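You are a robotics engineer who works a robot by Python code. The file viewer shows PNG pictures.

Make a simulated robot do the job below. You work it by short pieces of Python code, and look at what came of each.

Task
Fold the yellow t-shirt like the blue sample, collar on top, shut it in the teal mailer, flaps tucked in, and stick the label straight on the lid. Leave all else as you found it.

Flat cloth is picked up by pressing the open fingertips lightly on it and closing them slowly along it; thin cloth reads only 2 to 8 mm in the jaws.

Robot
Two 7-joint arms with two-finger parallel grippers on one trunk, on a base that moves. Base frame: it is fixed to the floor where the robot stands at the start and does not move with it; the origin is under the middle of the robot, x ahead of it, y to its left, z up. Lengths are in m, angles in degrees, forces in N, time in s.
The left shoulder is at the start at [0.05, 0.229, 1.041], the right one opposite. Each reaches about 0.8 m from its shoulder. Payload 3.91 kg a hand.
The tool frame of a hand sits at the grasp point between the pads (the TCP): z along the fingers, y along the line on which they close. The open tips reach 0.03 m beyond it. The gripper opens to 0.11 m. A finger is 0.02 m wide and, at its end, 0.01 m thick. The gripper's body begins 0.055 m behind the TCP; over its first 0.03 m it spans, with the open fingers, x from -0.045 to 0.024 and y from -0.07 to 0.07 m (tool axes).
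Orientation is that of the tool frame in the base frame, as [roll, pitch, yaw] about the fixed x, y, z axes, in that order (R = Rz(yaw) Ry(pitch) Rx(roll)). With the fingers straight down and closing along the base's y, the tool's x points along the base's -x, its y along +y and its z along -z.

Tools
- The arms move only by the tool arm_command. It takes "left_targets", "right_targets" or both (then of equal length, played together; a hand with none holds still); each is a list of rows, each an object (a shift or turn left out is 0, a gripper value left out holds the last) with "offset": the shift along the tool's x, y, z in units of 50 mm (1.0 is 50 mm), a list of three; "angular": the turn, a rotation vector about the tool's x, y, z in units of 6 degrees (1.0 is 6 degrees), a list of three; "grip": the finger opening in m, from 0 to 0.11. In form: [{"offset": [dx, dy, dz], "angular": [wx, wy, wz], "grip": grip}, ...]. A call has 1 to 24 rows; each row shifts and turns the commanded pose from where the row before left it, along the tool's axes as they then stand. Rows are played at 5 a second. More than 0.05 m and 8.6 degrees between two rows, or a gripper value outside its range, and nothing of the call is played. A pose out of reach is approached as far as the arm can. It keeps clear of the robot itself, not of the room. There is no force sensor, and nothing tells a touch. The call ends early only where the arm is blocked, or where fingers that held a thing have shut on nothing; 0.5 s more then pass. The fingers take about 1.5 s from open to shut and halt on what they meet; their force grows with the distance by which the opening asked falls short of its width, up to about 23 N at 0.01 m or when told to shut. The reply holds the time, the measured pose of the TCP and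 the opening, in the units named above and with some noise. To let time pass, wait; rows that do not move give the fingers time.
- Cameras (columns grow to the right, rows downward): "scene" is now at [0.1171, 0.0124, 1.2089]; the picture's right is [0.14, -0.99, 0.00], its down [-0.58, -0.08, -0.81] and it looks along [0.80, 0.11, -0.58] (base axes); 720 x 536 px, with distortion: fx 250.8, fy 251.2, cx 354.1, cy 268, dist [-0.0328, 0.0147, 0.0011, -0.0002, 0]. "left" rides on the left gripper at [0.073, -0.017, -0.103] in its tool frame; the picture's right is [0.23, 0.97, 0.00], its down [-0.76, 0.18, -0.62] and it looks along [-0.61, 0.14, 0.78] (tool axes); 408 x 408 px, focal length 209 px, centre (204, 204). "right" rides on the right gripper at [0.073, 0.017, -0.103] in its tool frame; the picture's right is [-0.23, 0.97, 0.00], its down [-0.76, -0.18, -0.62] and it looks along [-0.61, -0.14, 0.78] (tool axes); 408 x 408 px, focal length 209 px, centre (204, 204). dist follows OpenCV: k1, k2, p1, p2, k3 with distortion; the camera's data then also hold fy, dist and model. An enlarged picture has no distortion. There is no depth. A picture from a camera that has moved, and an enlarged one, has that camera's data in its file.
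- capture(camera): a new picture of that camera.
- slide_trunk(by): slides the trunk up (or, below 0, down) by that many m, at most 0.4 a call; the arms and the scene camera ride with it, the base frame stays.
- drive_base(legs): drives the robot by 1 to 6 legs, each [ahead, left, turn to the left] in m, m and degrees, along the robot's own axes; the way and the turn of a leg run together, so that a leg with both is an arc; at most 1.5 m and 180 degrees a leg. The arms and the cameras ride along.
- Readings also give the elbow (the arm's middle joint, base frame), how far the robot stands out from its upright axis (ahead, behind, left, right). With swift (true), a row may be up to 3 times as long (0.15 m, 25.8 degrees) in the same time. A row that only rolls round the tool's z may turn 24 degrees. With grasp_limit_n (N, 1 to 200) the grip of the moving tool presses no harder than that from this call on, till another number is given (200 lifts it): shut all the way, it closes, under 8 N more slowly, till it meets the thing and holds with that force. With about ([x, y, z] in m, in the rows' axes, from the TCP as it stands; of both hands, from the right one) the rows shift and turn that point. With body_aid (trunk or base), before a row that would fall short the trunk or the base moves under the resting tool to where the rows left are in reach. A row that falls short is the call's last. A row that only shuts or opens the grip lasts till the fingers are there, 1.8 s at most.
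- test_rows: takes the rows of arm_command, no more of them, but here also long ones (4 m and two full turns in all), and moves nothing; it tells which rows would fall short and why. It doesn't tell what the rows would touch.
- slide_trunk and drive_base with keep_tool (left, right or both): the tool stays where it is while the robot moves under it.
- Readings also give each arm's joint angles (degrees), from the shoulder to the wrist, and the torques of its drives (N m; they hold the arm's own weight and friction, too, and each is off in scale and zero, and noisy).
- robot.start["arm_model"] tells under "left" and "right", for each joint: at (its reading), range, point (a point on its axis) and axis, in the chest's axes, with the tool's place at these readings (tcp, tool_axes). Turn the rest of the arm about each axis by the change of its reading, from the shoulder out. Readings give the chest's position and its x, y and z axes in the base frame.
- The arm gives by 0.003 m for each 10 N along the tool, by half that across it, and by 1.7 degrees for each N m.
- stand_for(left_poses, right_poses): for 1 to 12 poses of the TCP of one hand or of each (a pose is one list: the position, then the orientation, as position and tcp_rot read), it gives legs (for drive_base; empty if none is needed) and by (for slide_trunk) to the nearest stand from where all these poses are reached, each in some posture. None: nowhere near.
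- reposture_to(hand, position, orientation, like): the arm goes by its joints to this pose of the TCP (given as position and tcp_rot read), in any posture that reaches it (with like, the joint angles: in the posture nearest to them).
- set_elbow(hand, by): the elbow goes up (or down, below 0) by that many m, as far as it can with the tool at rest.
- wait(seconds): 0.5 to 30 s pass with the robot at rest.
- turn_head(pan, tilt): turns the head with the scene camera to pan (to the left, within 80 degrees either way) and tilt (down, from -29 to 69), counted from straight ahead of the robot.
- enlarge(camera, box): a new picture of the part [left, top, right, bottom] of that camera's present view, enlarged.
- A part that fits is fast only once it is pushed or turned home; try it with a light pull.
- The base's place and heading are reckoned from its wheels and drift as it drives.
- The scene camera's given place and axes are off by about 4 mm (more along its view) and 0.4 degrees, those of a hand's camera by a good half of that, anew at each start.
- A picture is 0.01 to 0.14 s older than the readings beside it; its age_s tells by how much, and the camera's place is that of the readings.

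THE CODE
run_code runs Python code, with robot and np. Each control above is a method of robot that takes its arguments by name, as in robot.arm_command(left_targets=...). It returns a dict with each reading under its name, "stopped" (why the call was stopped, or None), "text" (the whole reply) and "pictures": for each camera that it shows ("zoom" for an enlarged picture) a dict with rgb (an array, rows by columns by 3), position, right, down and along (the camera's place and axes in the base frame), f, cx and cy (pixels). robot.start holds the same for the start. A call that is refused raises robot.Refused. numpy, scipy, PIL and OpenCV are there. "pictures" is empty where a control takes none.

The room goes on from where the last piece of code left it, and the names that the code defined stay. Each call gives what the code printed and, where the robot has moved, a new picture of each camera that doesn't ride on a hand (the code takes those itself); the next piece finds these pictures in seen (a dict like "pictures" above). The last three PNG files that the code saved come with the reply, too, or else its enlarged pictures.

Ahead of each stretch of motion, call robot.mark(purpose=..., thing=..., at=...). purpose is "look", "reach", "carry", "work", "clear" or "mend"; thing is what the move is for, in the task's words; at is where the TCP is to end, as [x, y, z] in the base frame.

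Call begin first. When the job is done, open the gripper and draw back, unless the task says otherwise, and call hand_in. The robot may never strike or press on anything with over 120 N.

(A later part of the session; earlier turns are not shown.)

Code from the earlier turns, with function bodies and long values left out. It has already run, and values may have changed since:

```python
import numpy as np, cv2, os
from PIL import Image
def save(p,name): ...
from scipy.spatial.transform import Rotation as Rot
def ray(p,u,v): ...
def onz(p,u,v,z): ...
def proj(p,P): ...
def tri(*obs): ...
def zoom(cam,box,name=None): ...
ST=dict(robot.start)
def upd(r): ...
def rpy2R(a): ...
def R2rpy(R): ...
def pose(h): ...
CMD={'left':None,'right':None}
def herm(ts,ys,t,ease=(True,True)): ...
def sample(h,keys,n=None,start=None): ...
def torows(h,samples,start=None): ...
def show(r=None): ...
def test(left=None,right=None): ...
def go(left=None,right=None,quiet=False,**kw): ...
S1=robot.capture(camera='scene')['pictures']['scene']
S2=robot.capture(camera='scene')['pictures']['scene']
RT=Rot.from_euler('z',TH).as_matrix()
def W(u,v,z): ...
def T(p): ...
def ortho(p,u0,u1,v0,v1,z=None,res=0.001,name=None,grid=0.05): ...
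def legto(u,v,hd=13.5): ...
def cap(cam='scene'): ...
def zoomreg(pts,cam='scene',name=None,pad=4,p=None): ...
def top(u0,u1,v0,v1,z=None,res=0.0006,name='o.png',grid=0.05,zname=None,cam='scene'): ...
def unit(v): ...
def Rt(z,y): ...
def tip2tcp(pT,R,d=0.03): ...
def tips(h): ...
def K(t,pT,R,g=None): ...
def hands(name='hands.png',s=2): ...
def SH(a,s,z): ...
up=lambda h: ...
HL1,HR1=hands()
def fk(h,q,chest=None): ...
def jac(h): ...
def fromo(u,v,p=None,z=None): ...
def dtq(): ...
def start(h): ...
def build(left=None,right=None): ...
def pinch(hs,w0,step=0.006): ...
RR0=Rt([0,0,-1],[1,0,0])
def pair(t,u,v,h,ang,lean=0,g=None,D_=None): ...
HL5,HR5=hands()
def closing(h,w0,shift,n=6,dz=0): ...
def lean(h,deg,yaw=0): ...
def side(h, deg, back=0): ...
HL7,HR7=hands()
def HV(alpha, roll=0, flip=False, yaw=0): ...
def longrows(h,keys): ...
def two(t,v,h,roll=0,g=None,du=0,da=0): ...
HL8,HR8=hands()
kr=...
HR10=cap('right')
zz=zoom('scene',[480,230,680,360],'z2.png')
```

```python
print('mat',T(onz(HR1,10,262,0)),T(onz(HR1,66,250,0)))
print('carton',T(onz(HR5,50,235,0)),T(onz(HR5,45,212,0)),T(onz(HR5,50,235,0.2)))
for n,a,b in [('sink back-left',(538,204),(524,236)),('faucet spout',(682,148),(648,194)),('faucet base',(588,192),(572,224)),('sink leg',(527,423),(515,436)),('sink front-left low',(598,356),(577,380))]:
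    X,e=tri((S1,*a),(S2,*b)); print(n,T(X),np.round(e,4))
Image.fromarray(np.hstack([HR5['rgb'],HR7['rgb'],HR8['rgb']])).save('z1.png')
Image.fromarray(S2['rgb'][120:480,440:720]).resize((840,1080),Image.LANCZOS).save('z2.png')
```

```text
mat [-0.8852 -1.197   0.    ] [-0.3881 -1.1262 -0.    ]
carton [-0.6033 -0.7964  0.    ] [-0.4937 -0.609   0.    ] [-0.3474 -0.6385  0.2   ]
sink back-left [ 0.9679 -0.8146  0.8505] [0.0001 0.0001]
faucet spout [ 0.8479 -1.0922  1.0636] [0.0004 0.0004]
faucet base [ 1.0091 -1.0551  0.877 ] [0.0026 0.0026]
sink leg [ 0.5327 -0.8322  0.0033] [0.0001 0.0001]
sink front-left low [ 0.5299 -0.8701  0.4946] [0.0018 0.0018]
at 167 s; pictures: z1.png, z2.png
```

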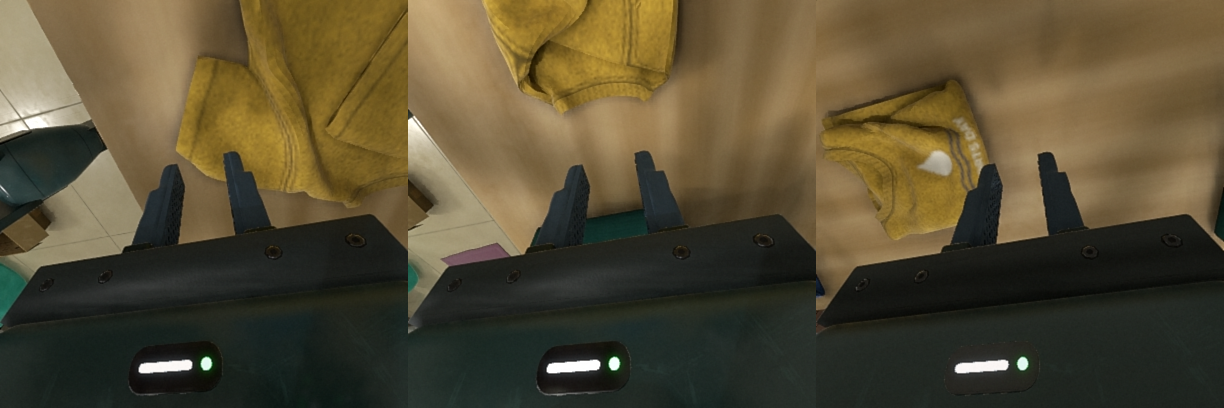

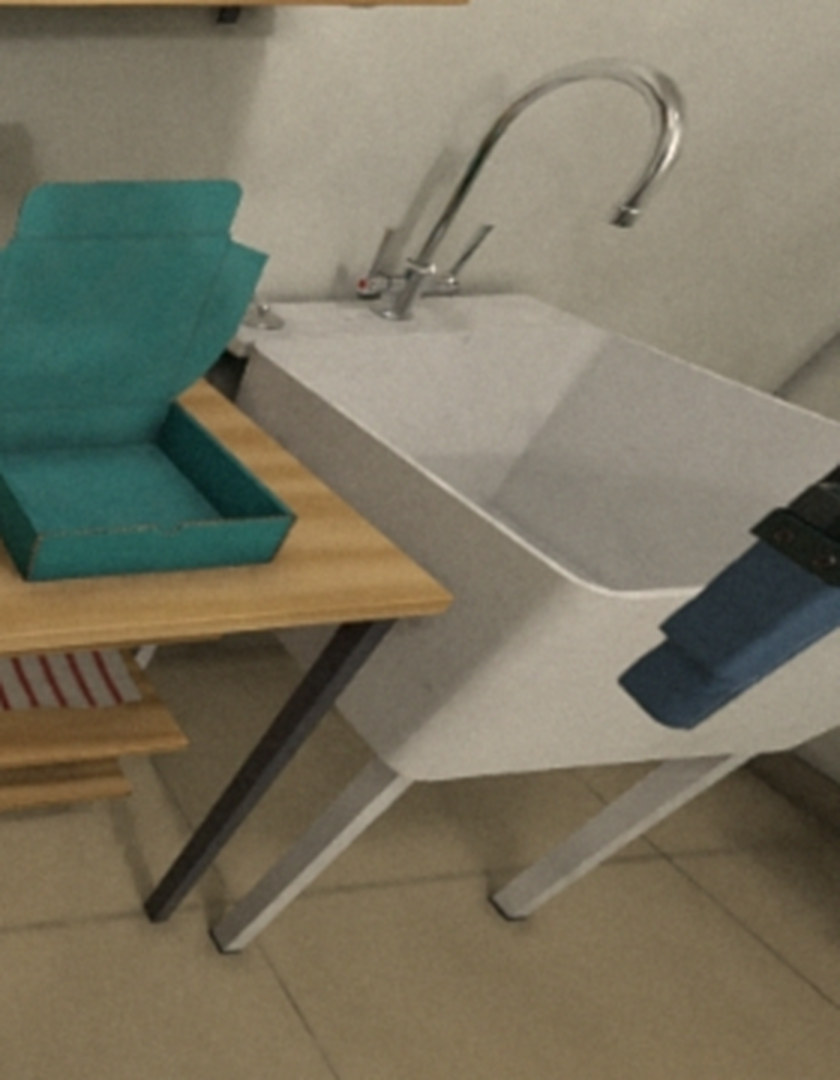

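```python
d,dh=legto(0.275,-0.465); print(d,dh)
robot.mark(purpose='reach',thing='teal mailer',at=list(pose('right')[0]))
upd(robot.drive_base(legs=[[float(d[0]),float(d[1]),0.0]],keep_tool='right')); show()
CMD['left']=None; CMD['right']=None
print(T(list(ST['robot x, y, heading'][:2])+[0]),tips('left'),tips('right'))
zb=zoom('scene',[265,235,450,370],'z1.png')
```

```text
[-0.0249 -0.4842] -0.09999999999999964
t 177.4 stopped None
  left [ 0.6575 -0.0328  0.9771] [-179.7, 20.2, -166.7] w 0.0279 q [109.9, 80.8, -117.3, 140.2, -111.8, 72.4, -117.8] el [0.3689, 0.1491, 1.195]
  right [ 0.8047 -0.3669  0.969 ] [-176.0, -9.8, 12.8] w 0.05 q [90.6, 32.6, -95.4, 114.5, -101.0, 80.1, 83.9] el [0.7871, -0.686, 1.1821]
  base [0.3844, -0.3941, 13.8] chest [0.3833, -0.3949, 1.1808] out [0.5, 0.3, 0.6, 0.44]
[ 0.2818 -0.4729  0.    ] [ 0.642  -0.1856  0.9489] [ 0.7019 -0.5426  0.9395]
at 177 s; pictures: scene, z1.png
```

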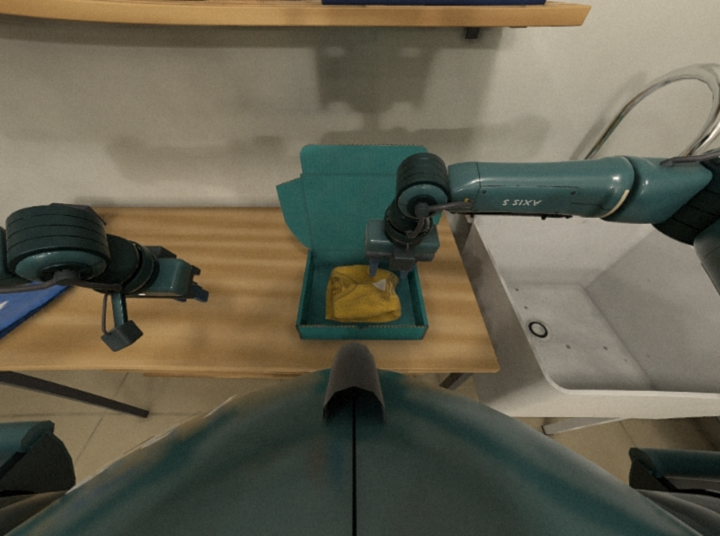

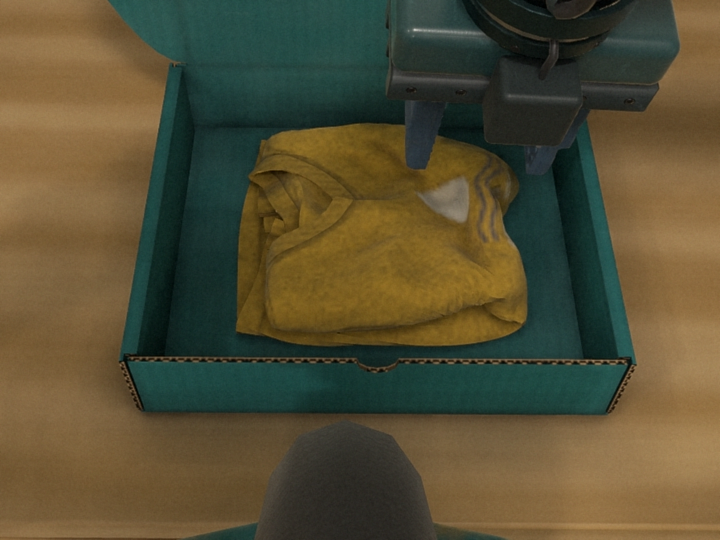

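```python
ortho(zb,0.58,0.87,-0.65,-0.32,0.862,0.0004,'o1.png',0.02);
HR11=cap('right')
ortho(HR11,0.58,0.87,-0.65,-0.32,0.822,0.0004,'o2.png',0.02);
ortho(zb,0.58,0.87,-0.65,-0.32,0.822,0.0004,'o3.png',0.02);
for n,a,b in [('drop tip',(181,97),(417,194)),('neck',(149,117),(352,199)),('collarF',(91,96),(249,175))]:
    X,e=tri((HR10,*a),(zb,*b)); print(n,T(X),np.round(e,4))
```

```text
drop tip [ 0.7483 -0.5151  0.8411] [0.0001 0.0001]
neck [ 0.7383 -0.4755  0.8479] [0.0014 0.0014]
collarF [ 0.7742 -0.4076  0.8251] [0.0009 0.0009]
at 177 s; pictures: o1.png, o2.png, o3.png
```

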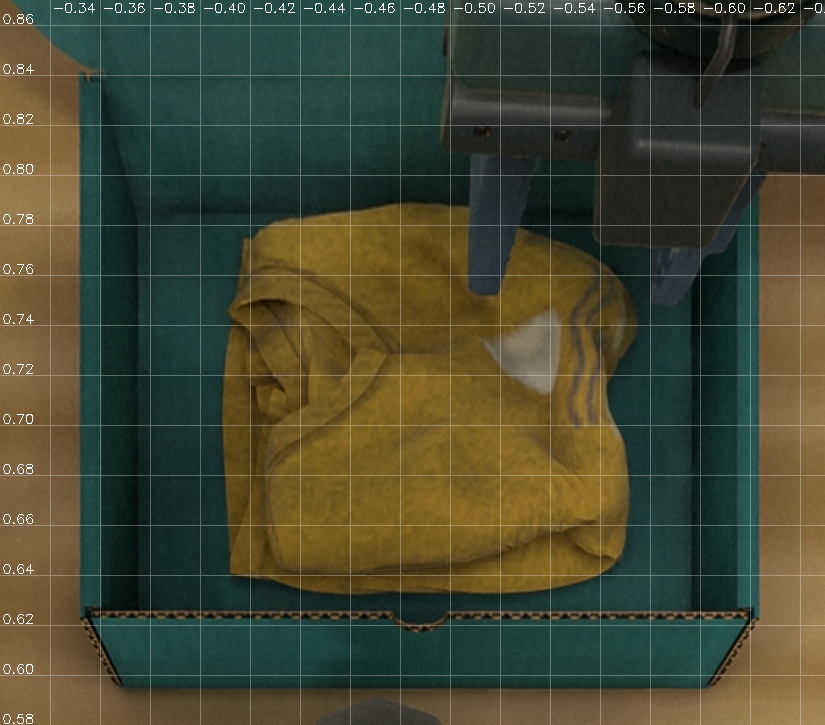

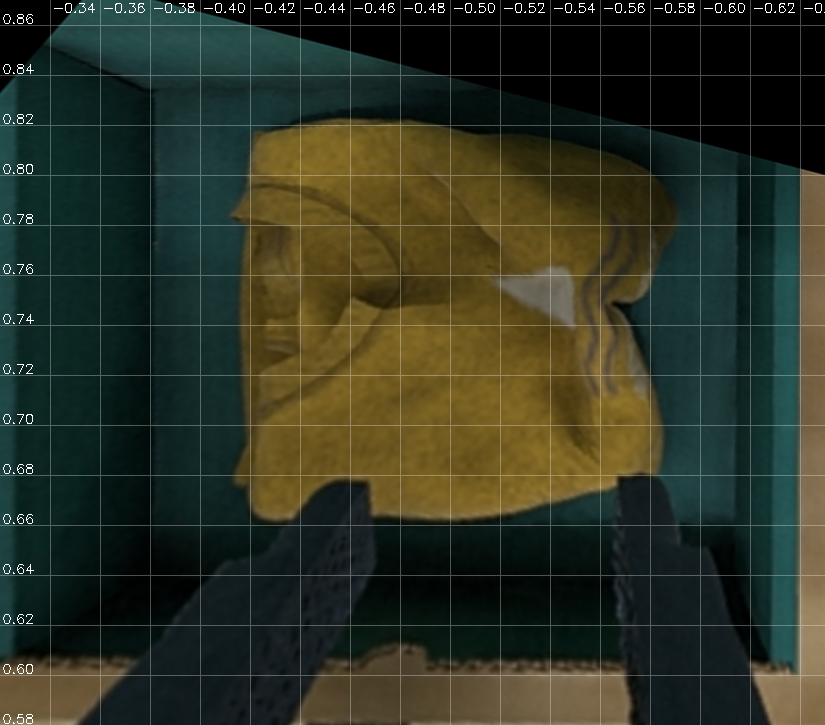

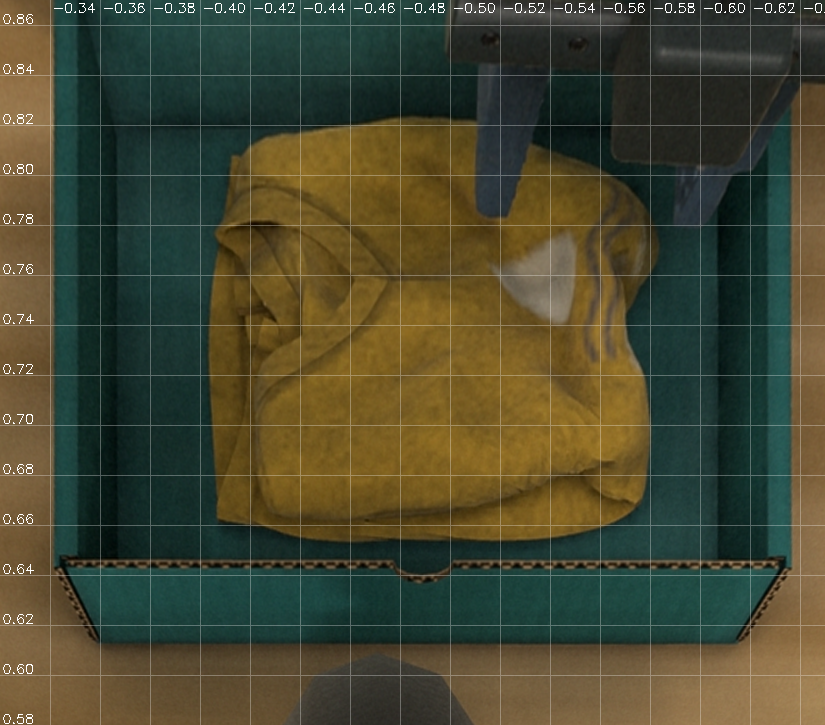

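```python
robot.mark(purpose='mend',thing='yellow t-shirt',at=list(W(0.739,-0.452,0.838)))
go(None,[K(13,[0.735,-0.455,0.895],RR0,0.066),K(20,[0.739,-0.452,0.808],RR0)],quiet=True)
def opening(h,w0,w1,n,shift=(0,0,0)):
    p,R=CMD[h]; return [(i,p+RT@np.array(shift,float)*i/n+up(0.0001*(i%2)),R,w0+(w1-w0)*i/n) for i in range(1,n+1)]
e=pose('right')[0][2]-CMD['right'][0][2]
if 0.0005<e<0.006:
    go(None,opening('right',0.066,0.098,6,(-0.002,0.003,0)),quiet=True)
HR11=cap('right'); Image.fromarray(HR11['rgb']).resize((816,816),Image.LANCZOS).save('z2.png')
zb=zoom('scene',[285,240,440,355],'z1.png')
```

```text
TOO FAST right 0.31255717018966817 1.6125573561194828
Traceback (most recent call last):
  File "code58", line 3, in <module>
    go(None,[K(13,[0.735,-0.455,0.895],RR0,0.066),K(20,[0.739,-0.452,0.808],RR0)],quiet=True)
    ~~^^^^^^^^^^^^^^^^^^^^^^^^^^^^^^^^^^^^^^^^^^^^^^^^^^^^^^^^^^^^^^^^^^^^^^^^^^^^^^^^^^^^^^^
  File "code5", line 63, in go
    a,S=build(left,right); r=upd(robot.arm_command(**a,**kw))
                                 ~~~~~~~~~~~~~~~~~^^^^^^^^^^
Refused: row 4 steps farther than a row can; nothing moved
at 177 s; pictures: scene
```

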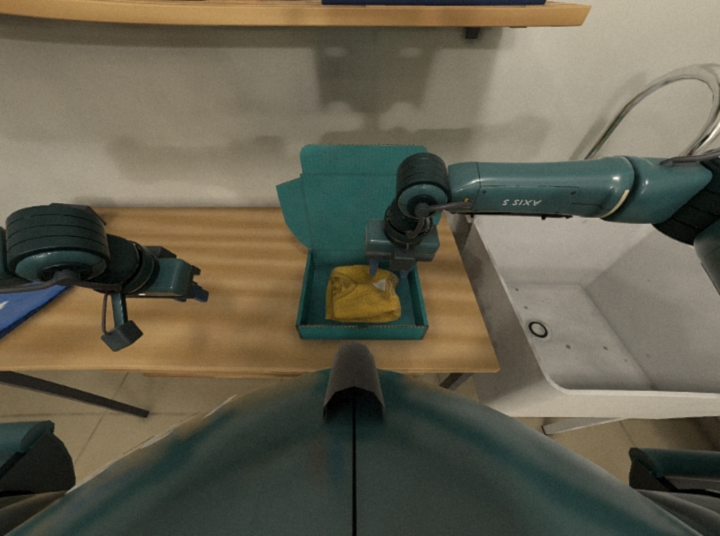

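```python
go(None,[K(16,[0.732,-0.457,0.895],RR0,0.066),K(23,[0.739,-0.452,0.808],RR0)],quiet=True)
def opening(h,w0,w1,n,shift=(0,0,0)):
    p,R=CMD[h]; return [(i,p+RT@np.array(shift,float)*i/n+up(0.0001*(i%2)),R,w0+(w1-w0)*i/n) for i in range(1,n+1)]
e=pose('right')[0][2]-CMD['right'][0][2]
if 0.0005<e<0.006:
    go(None,opening('right',0.066,0.098,6,(-0.002,0.003,0)),quiet=True)
HR11=cap('right'); Image.fromarray(HR11['rgb']).resize((816,816),Image.LANCZOS).save('z2.png')
zb=zoom('scene',[285,240,440,355],'z1.png')
```

```text
right err mm [-0.5 -0.   1.5] deg 0.1 w 0.0659
right err mm [ 0.6 -0.2  1.4] deg 0.2 w 0.0972
at 184 s; pictures: scene, z2.png, z1.png
```

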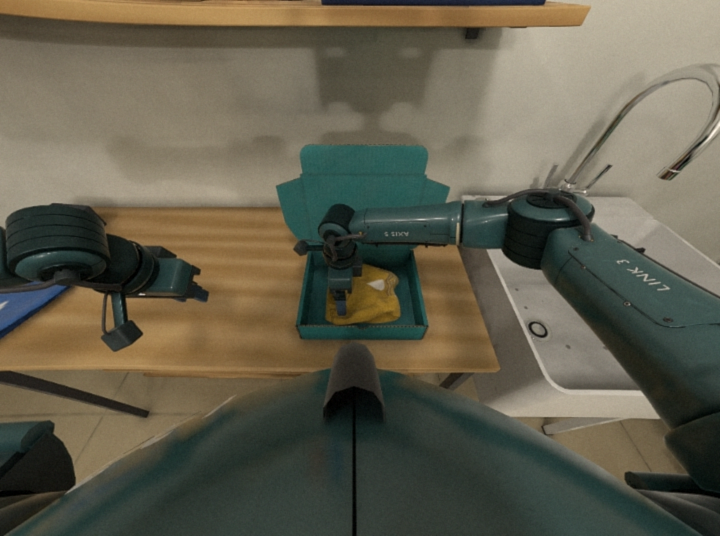

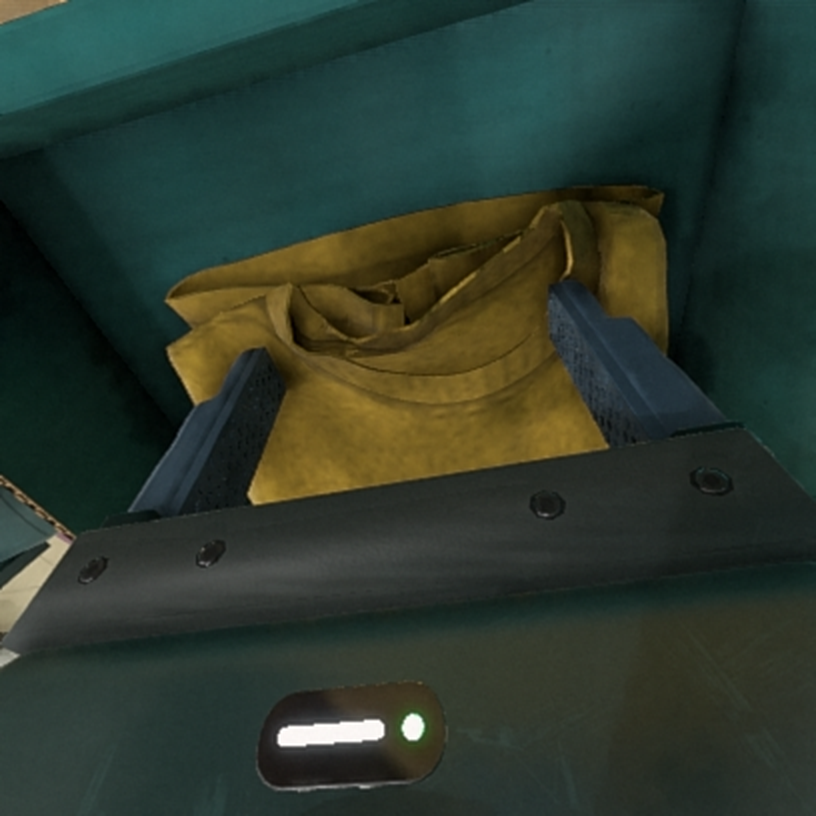

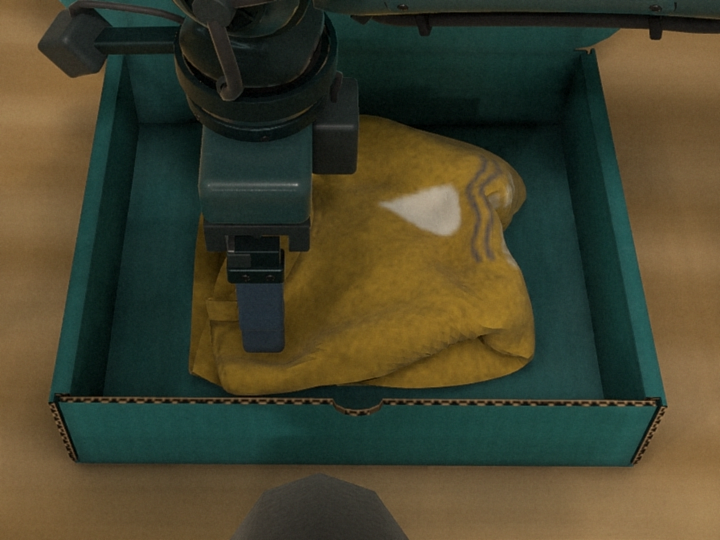

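```python
robot.mark(purpose='mend',thing='yellow t-shirt',at=list(W(0.737,-0.548,0.838)))
go(None,[K(4,[0.737,-0.455,0.858],RR0),K(9,[0.736,-0.54,0.868],RR0,0.062),K(16,[0.736,-0.548,0.808],RR0)],quiet=True)
e=pose('right')[0][2]-CMD['right'][0][2]
if -0.001<e<0.006:
    go(None,opening('right',0.062,0.092,6,(0.0,-0.008,0)),quiet=True)
    robot.mark(purpose='clear',thing='yellow t-shirt',at=list(W(0.72,-0.70,1.0)))
    go(None,[K(5,[0.735,-0.557,0.88],RR0),K(14,[0.72,-0.68,0.97],side('right',20),0.03)],quiet=True)
HR11=cap('right'); Image.fromarray(HR11['rgb']).resize((816,816),Image.LANCZOS).save('z2.png')
zb=zoom('scene',[285,240,440,355],'z1.png')
ortho(zb,0.58,0.87,-0.65,-0.32,0.822,0.0004,'o3.png',0.02);
```

```text
right err mm [0.3 0.3 3.3] deg 0.2 w 0.0617
right err mm [-0.1  2.   2.8] deg 0.6 w 0.0909
right err mm [0.8 0.3 0.5] deg 0.1 w 0.0307
at 193 s; pictures: scene, z2.png, z1.png, o3.png
```

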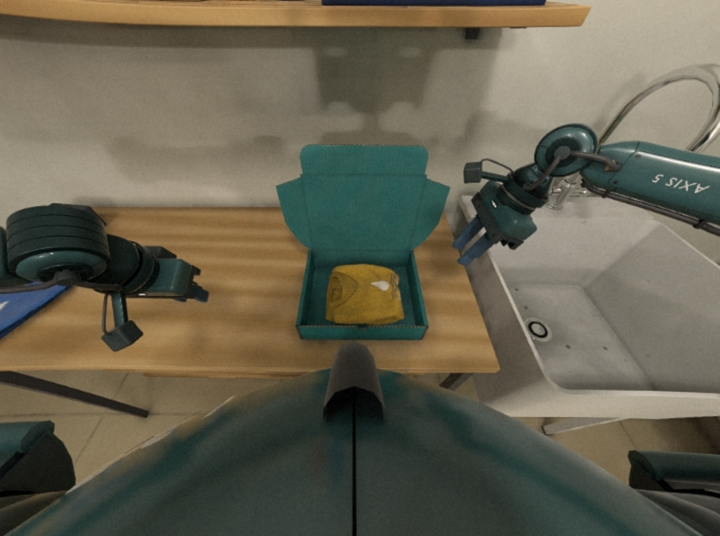

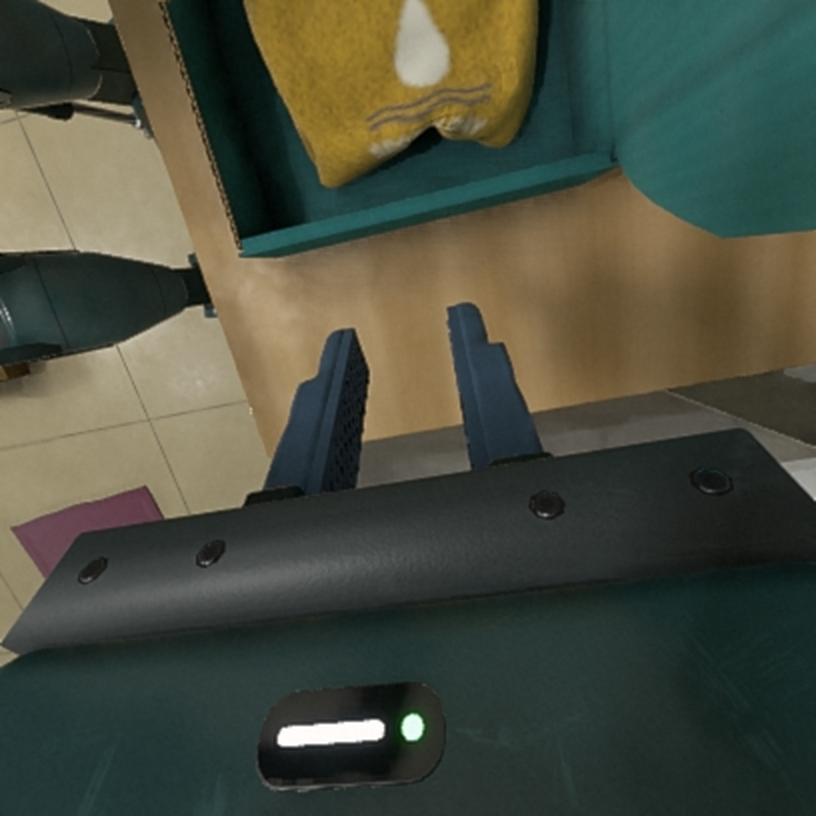

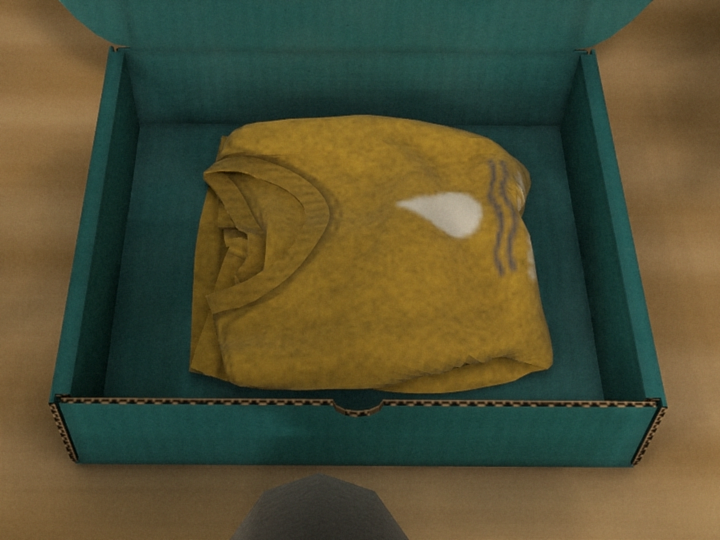

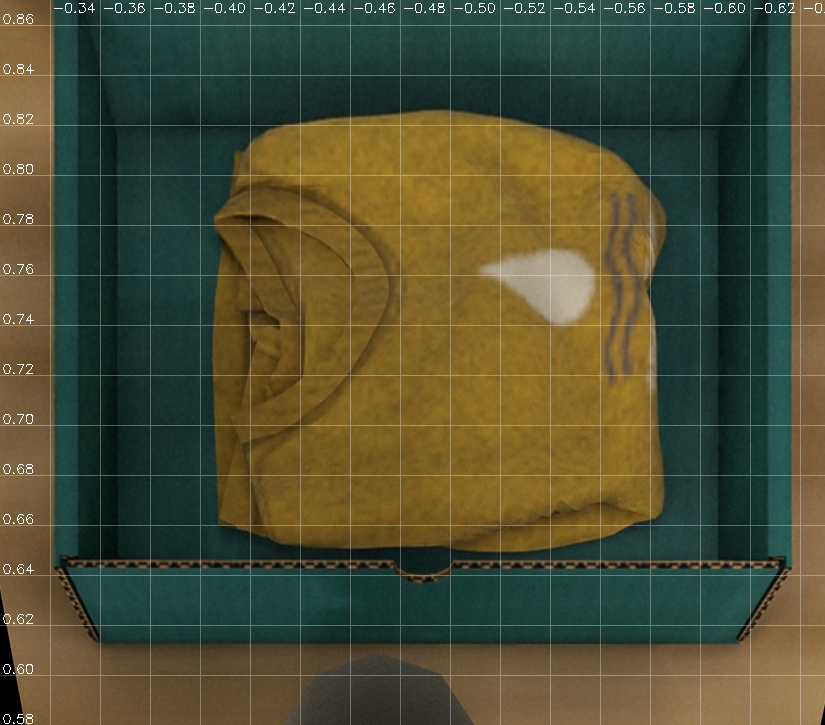

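```python
X,e=tri((HR11,211,43),(zb,483,215)); print('drop end',T(X),e)
X,e=tri((HR11,184,63),(zb,500,274)); print('wave',T(X),e)
zl=zoom('scene',[270,135,455,270],'z1.png')
def plane_view(p,O,e1,e2,r1,r2,res,name,grid=0.02):
    # picture of the plane O+a*e1+b*e2 (table frame); a grows to the right, b upward
    a=np.arange(r1[0],r1[1],res); b=np.arange(r2[1],r2[0],-res); BB,AA=np.meshgrid(b,a,indexing='ij')
    P=(np.array(O)+AA.reshape(-1,1)*np.array(e1)+BB.reshape(-1,1)*np.array(e2))@RT.T
    px=proj(p,P).astype(np.float32).reshape(AA.shape+(2,))
    im=cv2.remap(np.ascontiguousarray(p['rgb']),px[...,0],px[...,1],cv2.INTER_CUBIC); im=np.clip(im*1.5,0,255).astype(np.uint8); ov=im.copy()
    for x in np.arange(np.ceil(r1[0]/grid)*grid,r1[1],grid): c=int(round((x-r1[0])/res)); cv2.line(ov,(c,0),(c,im.shape[0]),(255,255,255),1); 
    for y in np.arange(np.ceil(r2[0]/grid)*grid,r2[1],grid): c=int(round((r2[1]-y)/res)); cv2.line(ov,(0,c),(im.shape[1],c),(255,255,255),1)
    im=cv2.addWeighted(ov,0.25,im,0.75,0)
    for x in np.arange(np.ceil(r1[0]/grid)*grid,r1[1],grid): cv2.putText(im,'%.2f'%x,(int(round((x-r1[0])/res))+2,12),0,0.4,(255,255,255),1)
    for y in np.arange(np.ceil(r2[0]/grid)*grid,r2[1],grid): cv2.putText(im,'%.2f'%y,(2,int(round((r2[1]-y)/res))-2),0,0.4,(255,255,255),1)
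    Image.fromarray(im).save(name)
plane_view(zl,[0.838,0,0],[0,-1,0],[0,0,1],(0.28,0.70),(0.84,1.16),0.0004,'o1.png')
```

```text
drop end [ 0.7462 -0.5574  0.8327] [0.001201500816740904, 0.0012015008167409027]
wave [ 0.7114 -0.5657  0.8276] [0.003478271275724524, 0.003478271275724503]
at 193 s; pictures: z1.png, o1.png
```

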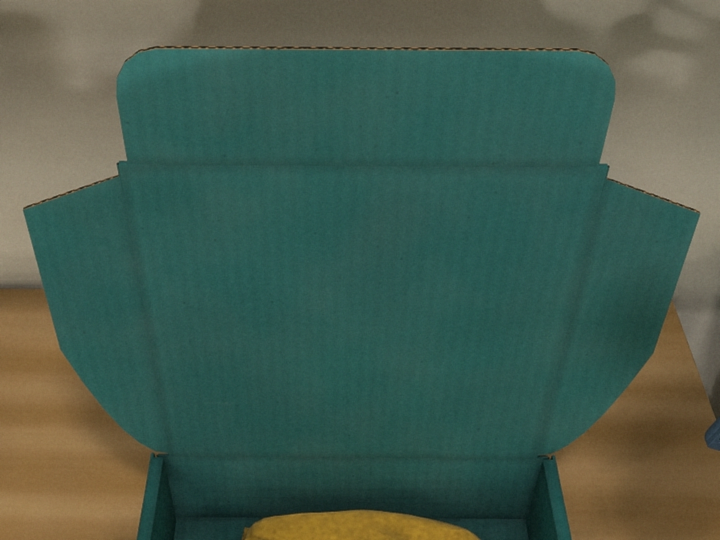

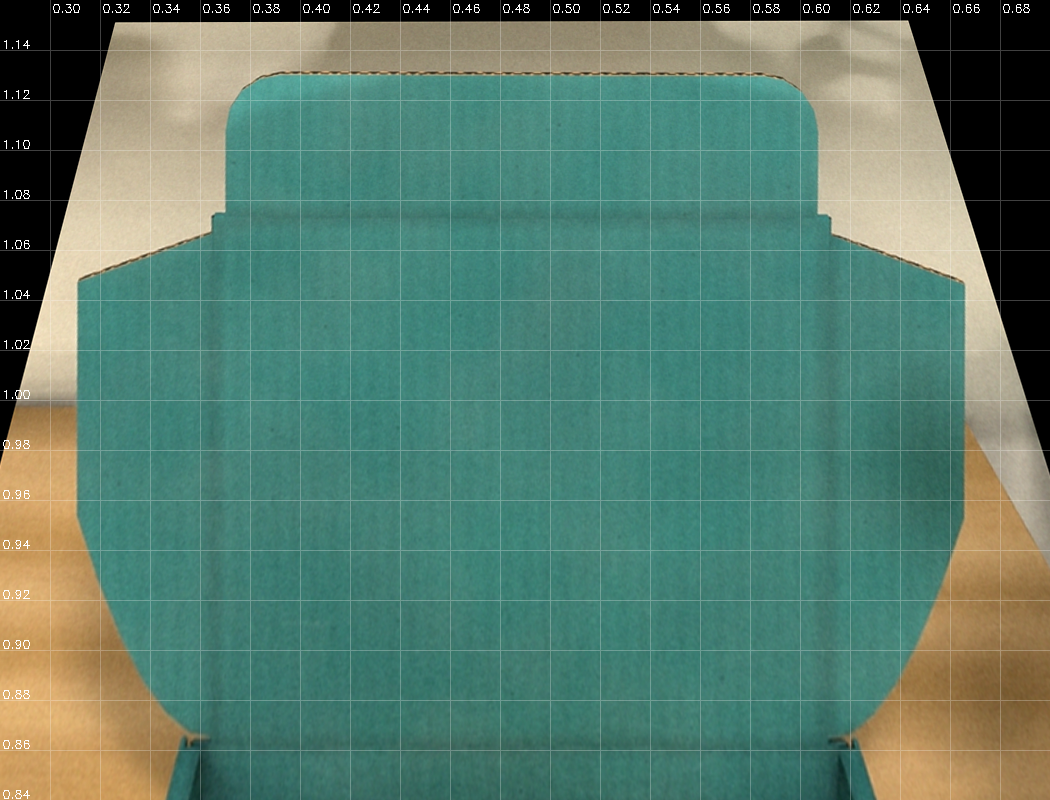

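```python
def Ry(deg): return Rot.from_rotvec([0,np.radians(deg),0]).as_matrix()
def Rz(deg): return Rot.from_rotvec([0,0,np.radians(deg)]).as_matrix()
UL=0.8395; ZF=1.073
def flap(t,phi,back=0,g=None,tau=15,r=0.031):
    c,s=np.cos(np.radians(tau)),np.sin(np.radians(tau)); Q=Ry(-phi)
    z=np.array([0,c,-s]); p=np.array([0,-0.585,r])-back*z
    return K(t,np.array([UL,0,ZF])+Q@p,Rt(Q@z,Q@np.array([1.,0,0])),g)
kr=[K(8,[0.745,-0.665,1.09],side('right',58),0.03),flap(15,0,0.04)]
test(None,kr)
print(robot.test_rows(right_targets=longrows('right',kr+[flap(0,0),flap(0,45),flap(0,90),flap(0,130),flap(0,100,0.05)]))['text'])
robot.mark(purpose='reach',thing='front flap of the teal mailer',at=list(kr[-1][1]))
go(None,kr)
HR12=cap('right'); Image.fromarray(HR12['rgb']).resize((816,816),Image.LANCZOS).save('z2.png')
```

```text
every row is in reach
right hand would fall short: row 6, 7 (row 6: joint 7 at its end (1 is at the shoulder); short by 0.012 m and 19.0 degrees; another posture of the arm reaches the last pose; with body_aid the robot looks for a place from which the rows are in reach)
right err mm [0.7 0.2 0.7] deg 0.1 w 0.0307
t 196.6 stopped None
  left [ 0.6575 -0.0329  0.9773] [-179.7, 20.3, -166.7] w 0.0279 q [109.9, 80.8, -117.3, 140.2, -111.8, 72.3, -117.8] el [0.3689, 0.1491, 1.195]
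  right [ 0.9694 -0.4384  1.1228] [-179.7, -75.1, 103.2] w 0.0307 q [79.4, 47.9, -73.3, 68.9, -27.4, 72.5, -79.0] el [0.751, -0.764, 1.1458]
  base [0.3844, -0.3941, 13.8] chest [0.3832, -0.3951, 1.181] out [0.62, 0.3, 0.6, 0.51]
at 197 s; pictures: scene, z2.png
```

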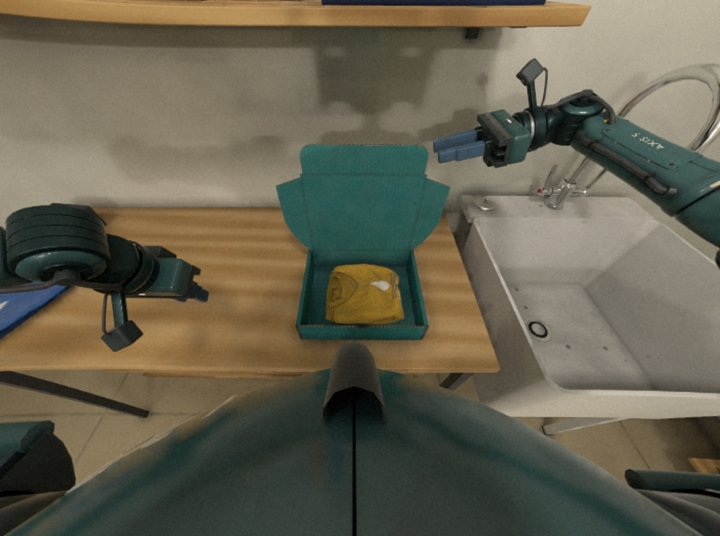

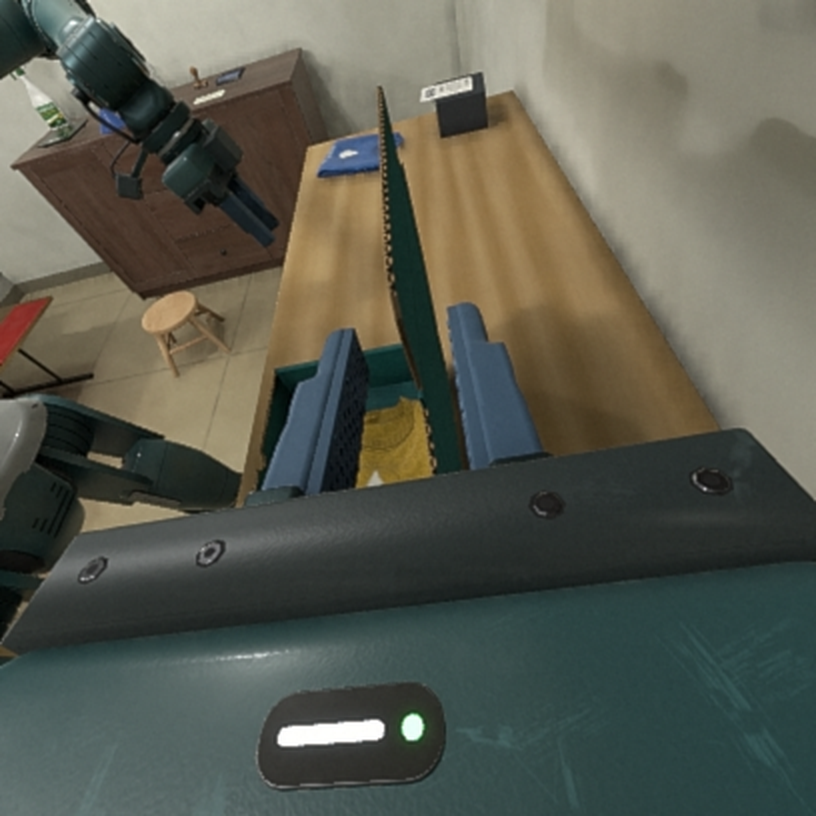

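```python
for px in [(380,90),(386,200),(392,285)]: print(T(onz(HR12,px[0]/2,px[1]/2,1.131)))
print(T(onz(HR12,421/2,387/2,1.074)))
X,e=tri((HR12,210.5,193.5),(zl,604,164)); print(T(X),e)
print(tips('right'))
for phi in (105,110,115,120):
    print(phi,robot.test_rows(right_targets=longrows('right',[flap(0,0),flap(0,45),flap(0,90),flap(0,phi)]))['text'][:130])
```

```text
[ 0.8391 -0.4078  1.131 ]
[ 0.839  -0.5496  1.131 ]
[ 0.8394 -0.6099  1.131 ]
[ 0.8384 -0.6107  1.074 ]
[ 0.8385 -0.61    1.0735] [0.0003164620495546551, 0.00031646204955463686]
[ 0.8403 -0.6236  1.1151]
105 every row is in reach
110 every row is in reach
115 right hand would fall short: row 4 (row 4: joint 7 at its end (1 is at the shoulder); short by 0.002 m and 4.0 degrees; another po
120 right hand would fall short: row 4 (row 4: joint 7 at its end (1 is at the shoulder); short by 0.007 m and 9.0 degrees; another po
at 197 s; pictures: scene
```

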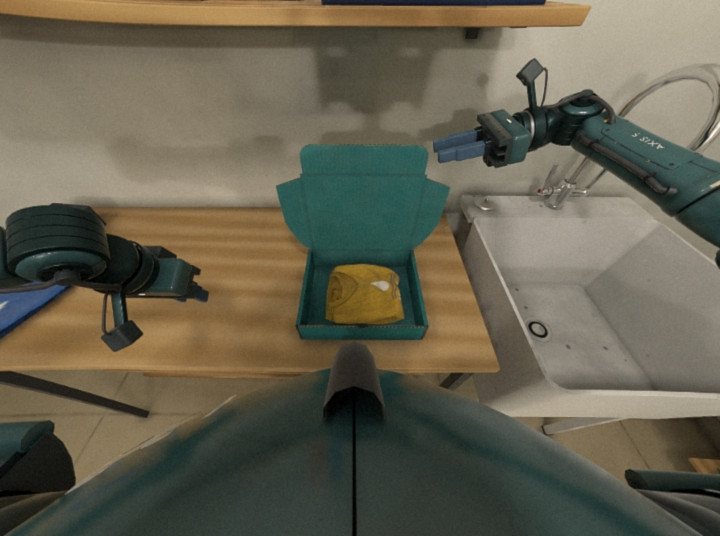

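```python
UL=0.839
robot.mark(purpose='reach',thing='front flap of the teal mailer',at=list(flap(0,0)[1]))
go(None,[flap(4,0,0,0.016),flap(7,0,0,0.005)],quiet=True)
robot.mark(purpose='work',thing='front flap of the teal mailer',at=list(flap(0,110)[1]))
go(None,[flap(i,110*(0.5-0.5*np.cos(np.pi*i/18))*0.5+55*i/18) for i in range(1,19)])
HR12=cap('right'); Image.fromarray(HR12['rgb']).resize((816,816),Image.LANCZOS).save('z2.png')
zl=zoom('scene',[265,135,505,350],'z1.png')
```

```text
right err mm [0.7 0.1 0.6] deg 0.1 w 0.0053
right err mm [-0.6 -0.   2.3] deg 0.2 w 0.0064
t 202.7 stopped None
  left [ 0.6571 -0.0329  0.9773] [-179.7, 20.3, -166.7] w 0.0279 q [109.8, 80.8, -117.4, 140.2, -111.9, 72.3, -117.8] el [0.3689, 0.1491, 1.195]
  right [ 0.9231 -0.4097  1.062 ] [84.7, 19.5, 177.5] w 0.0064 q [26.2, 16.1, 1.4, 91.2, -76.2, 75.9, -172.2] el [0.6521, -0.6541, 0.9231]
  base [0.3844, -0.3941, 13.8] chest [0.3827, -0.3951, 1.1812] out [0.55, 0.3, 0.6, 0.37]
at 203 s; pictures: scene, z2.png, z1.png
```

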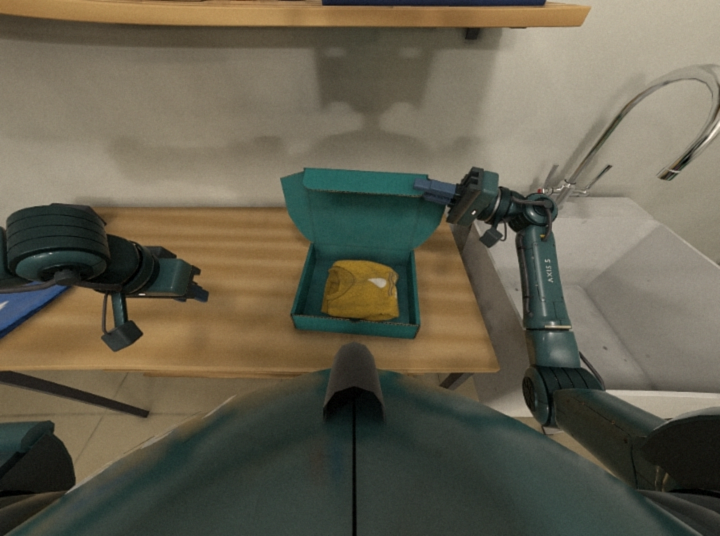

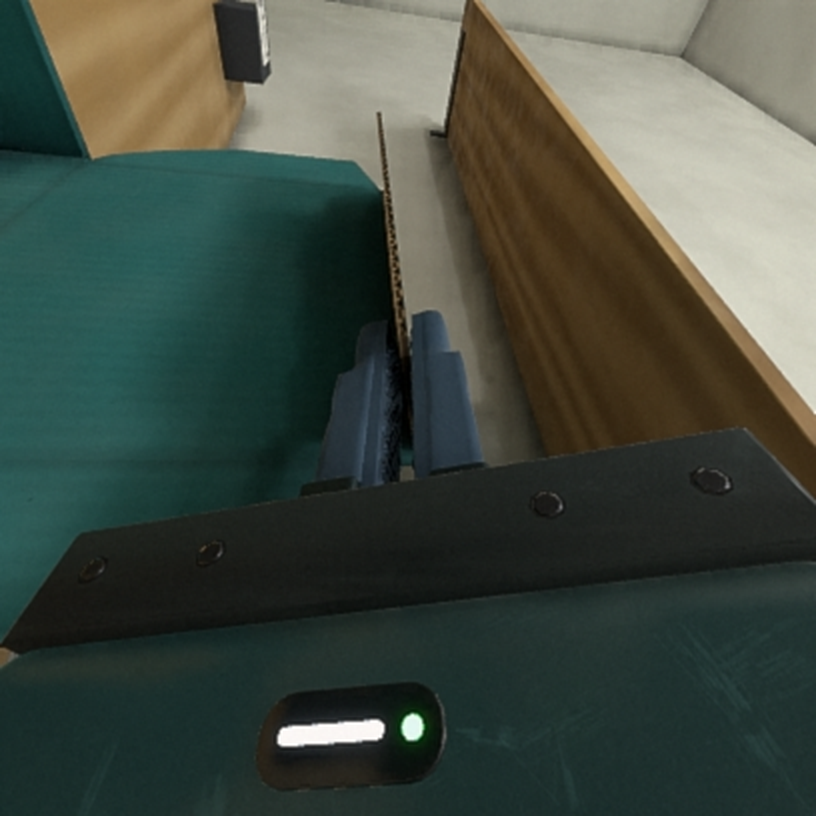

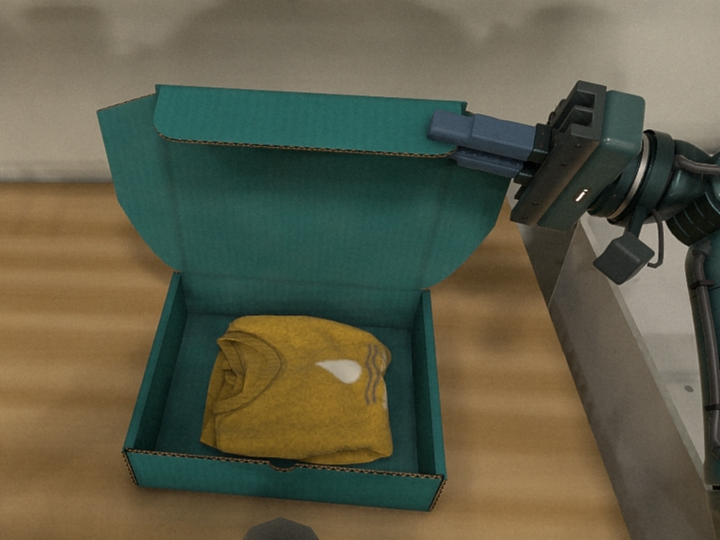

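```python
show()
Sx=cap('scene')
print('elbow',T(ST['right_elbow']))
p,R,pts,axs=fk('right',ST['right_joint angles']); print(np.array([T(x) for x in pts]))
print('sink rim',[T(onz(Sx,u,v,0.855)) for u,v in [(460,197),(553,388),(700,392)]])
zb=zoom('scene',[280,230,440,350],'z1.png')
ortho(zb,0.58,0.90,-0.65,-0.31,0.862,0.0004,'o1.png',0.02);
print(ST['right_joint torques'])
```

```text
t 202.7 stopped None
  left [ 0.6571 -0.0329  0.9773] [-179.7, 20.3, -166.7] w 0.0279 q [109.8, 80.8, -117.4, 140.2, -111.9, 72.3, -117.8] el [0.3689, 0.1491, 1.195]
  right [ 0.9231 -0.4097  1.062 ] [84.7, 19.5, 177.5] w 0.0064 q [26.2, 16.1, 1.4, 91.2, -76.2, 75.9, -172.2] el [0.6521, -0.6541, 0.9231]
  base [0.3844, -0.3941, 13.8] chest [0.3827, -0.3951, 1.1812] out [0.55, 0.3, 0.6, 0.37]
elbow [ 0.4814 -0.7883  0.9231]
[[ 0.3307 -0.6379  1.1812]
 [ 0.3311 -0.7022  1.1812]
 [ 0.3707 -0.7278  1.101 ]
 [ 0.481  -0.7879  0.923 ]
 [ 0.5748 -0.7946  0.9507]
 [ 0.7553 -0.7973  1.0456]
 [ 0.7687 -0.7442  1.0504]]
sink rim [array([ 1.0886, -0.8147,  0.855 ]), array([ 0.5082, -0.8268,  0.855 ]), array([ 0.5068, -1.0772,  0.855 ])]
[9.12, 2.87, 2.0, 3.43, -0.09, -0.15, -0.06]
at 203 s; pictures: z1.png, o1.png
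```

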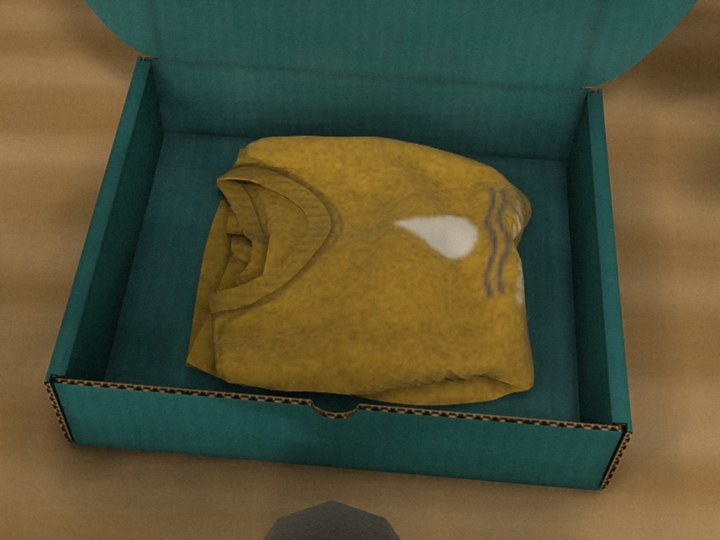

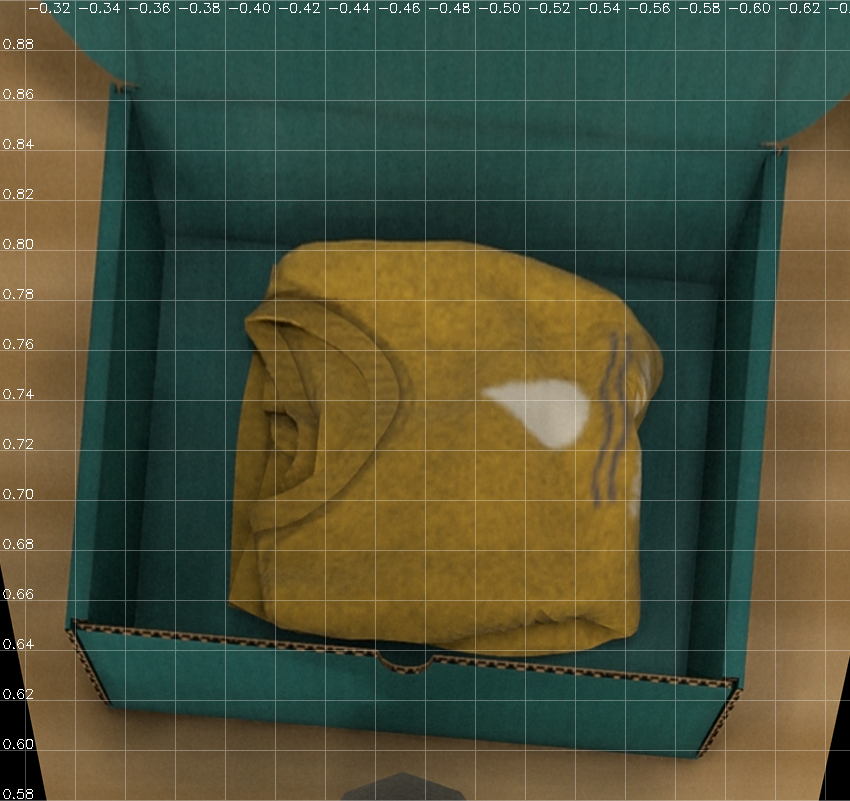

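```python
robot.mark(purpose='clear',thing='front flap of the teal mailer',at=list(flap(0,78)[1]))
go(None,[flap(2,104,0,0.045),flap(7,78,0)])
print('elbow',T(ST['right_elbow']))
HR12=cap('right'); Image.fromarray(HR12['rgb']).resize((816,816),Image.LANCZOS).save('z2.png')
zl=zoom('scene',[265,135,505,350],'z1.png')
```

```text
right err mm [0.6 0.  0.6] deg 0.4 w 0.0445
t 204.7 stopped None
  left [ 0.6575 -0.0328  0.9773] [-179.7, 20.3, -166.7] w 0.0279 q [109.9, 80.8, -117.3, 140.2, -111.8, 72.3, -117.8] el [0.3689, 0.1491, 1.195]
  right [ 0.9229 -0.41    1.0817] [93.4, -11.3, 178.3] w 0.0445 q [30.3, 23.1, -4.2, 94.9, -78.5, 73.9, -132.9] el [0.6721, -0.6839, 0.944]
  base [0.3844, -0.3941, 13.8] chest [0.3832, -0.3951, 1.1812] out [0.55, 0.3, 0.6, 0.4]
elbow [ 0.4939 -0.8219  0.944 ]
at 205 s; pictures: scene, z2.png, z1.png
```

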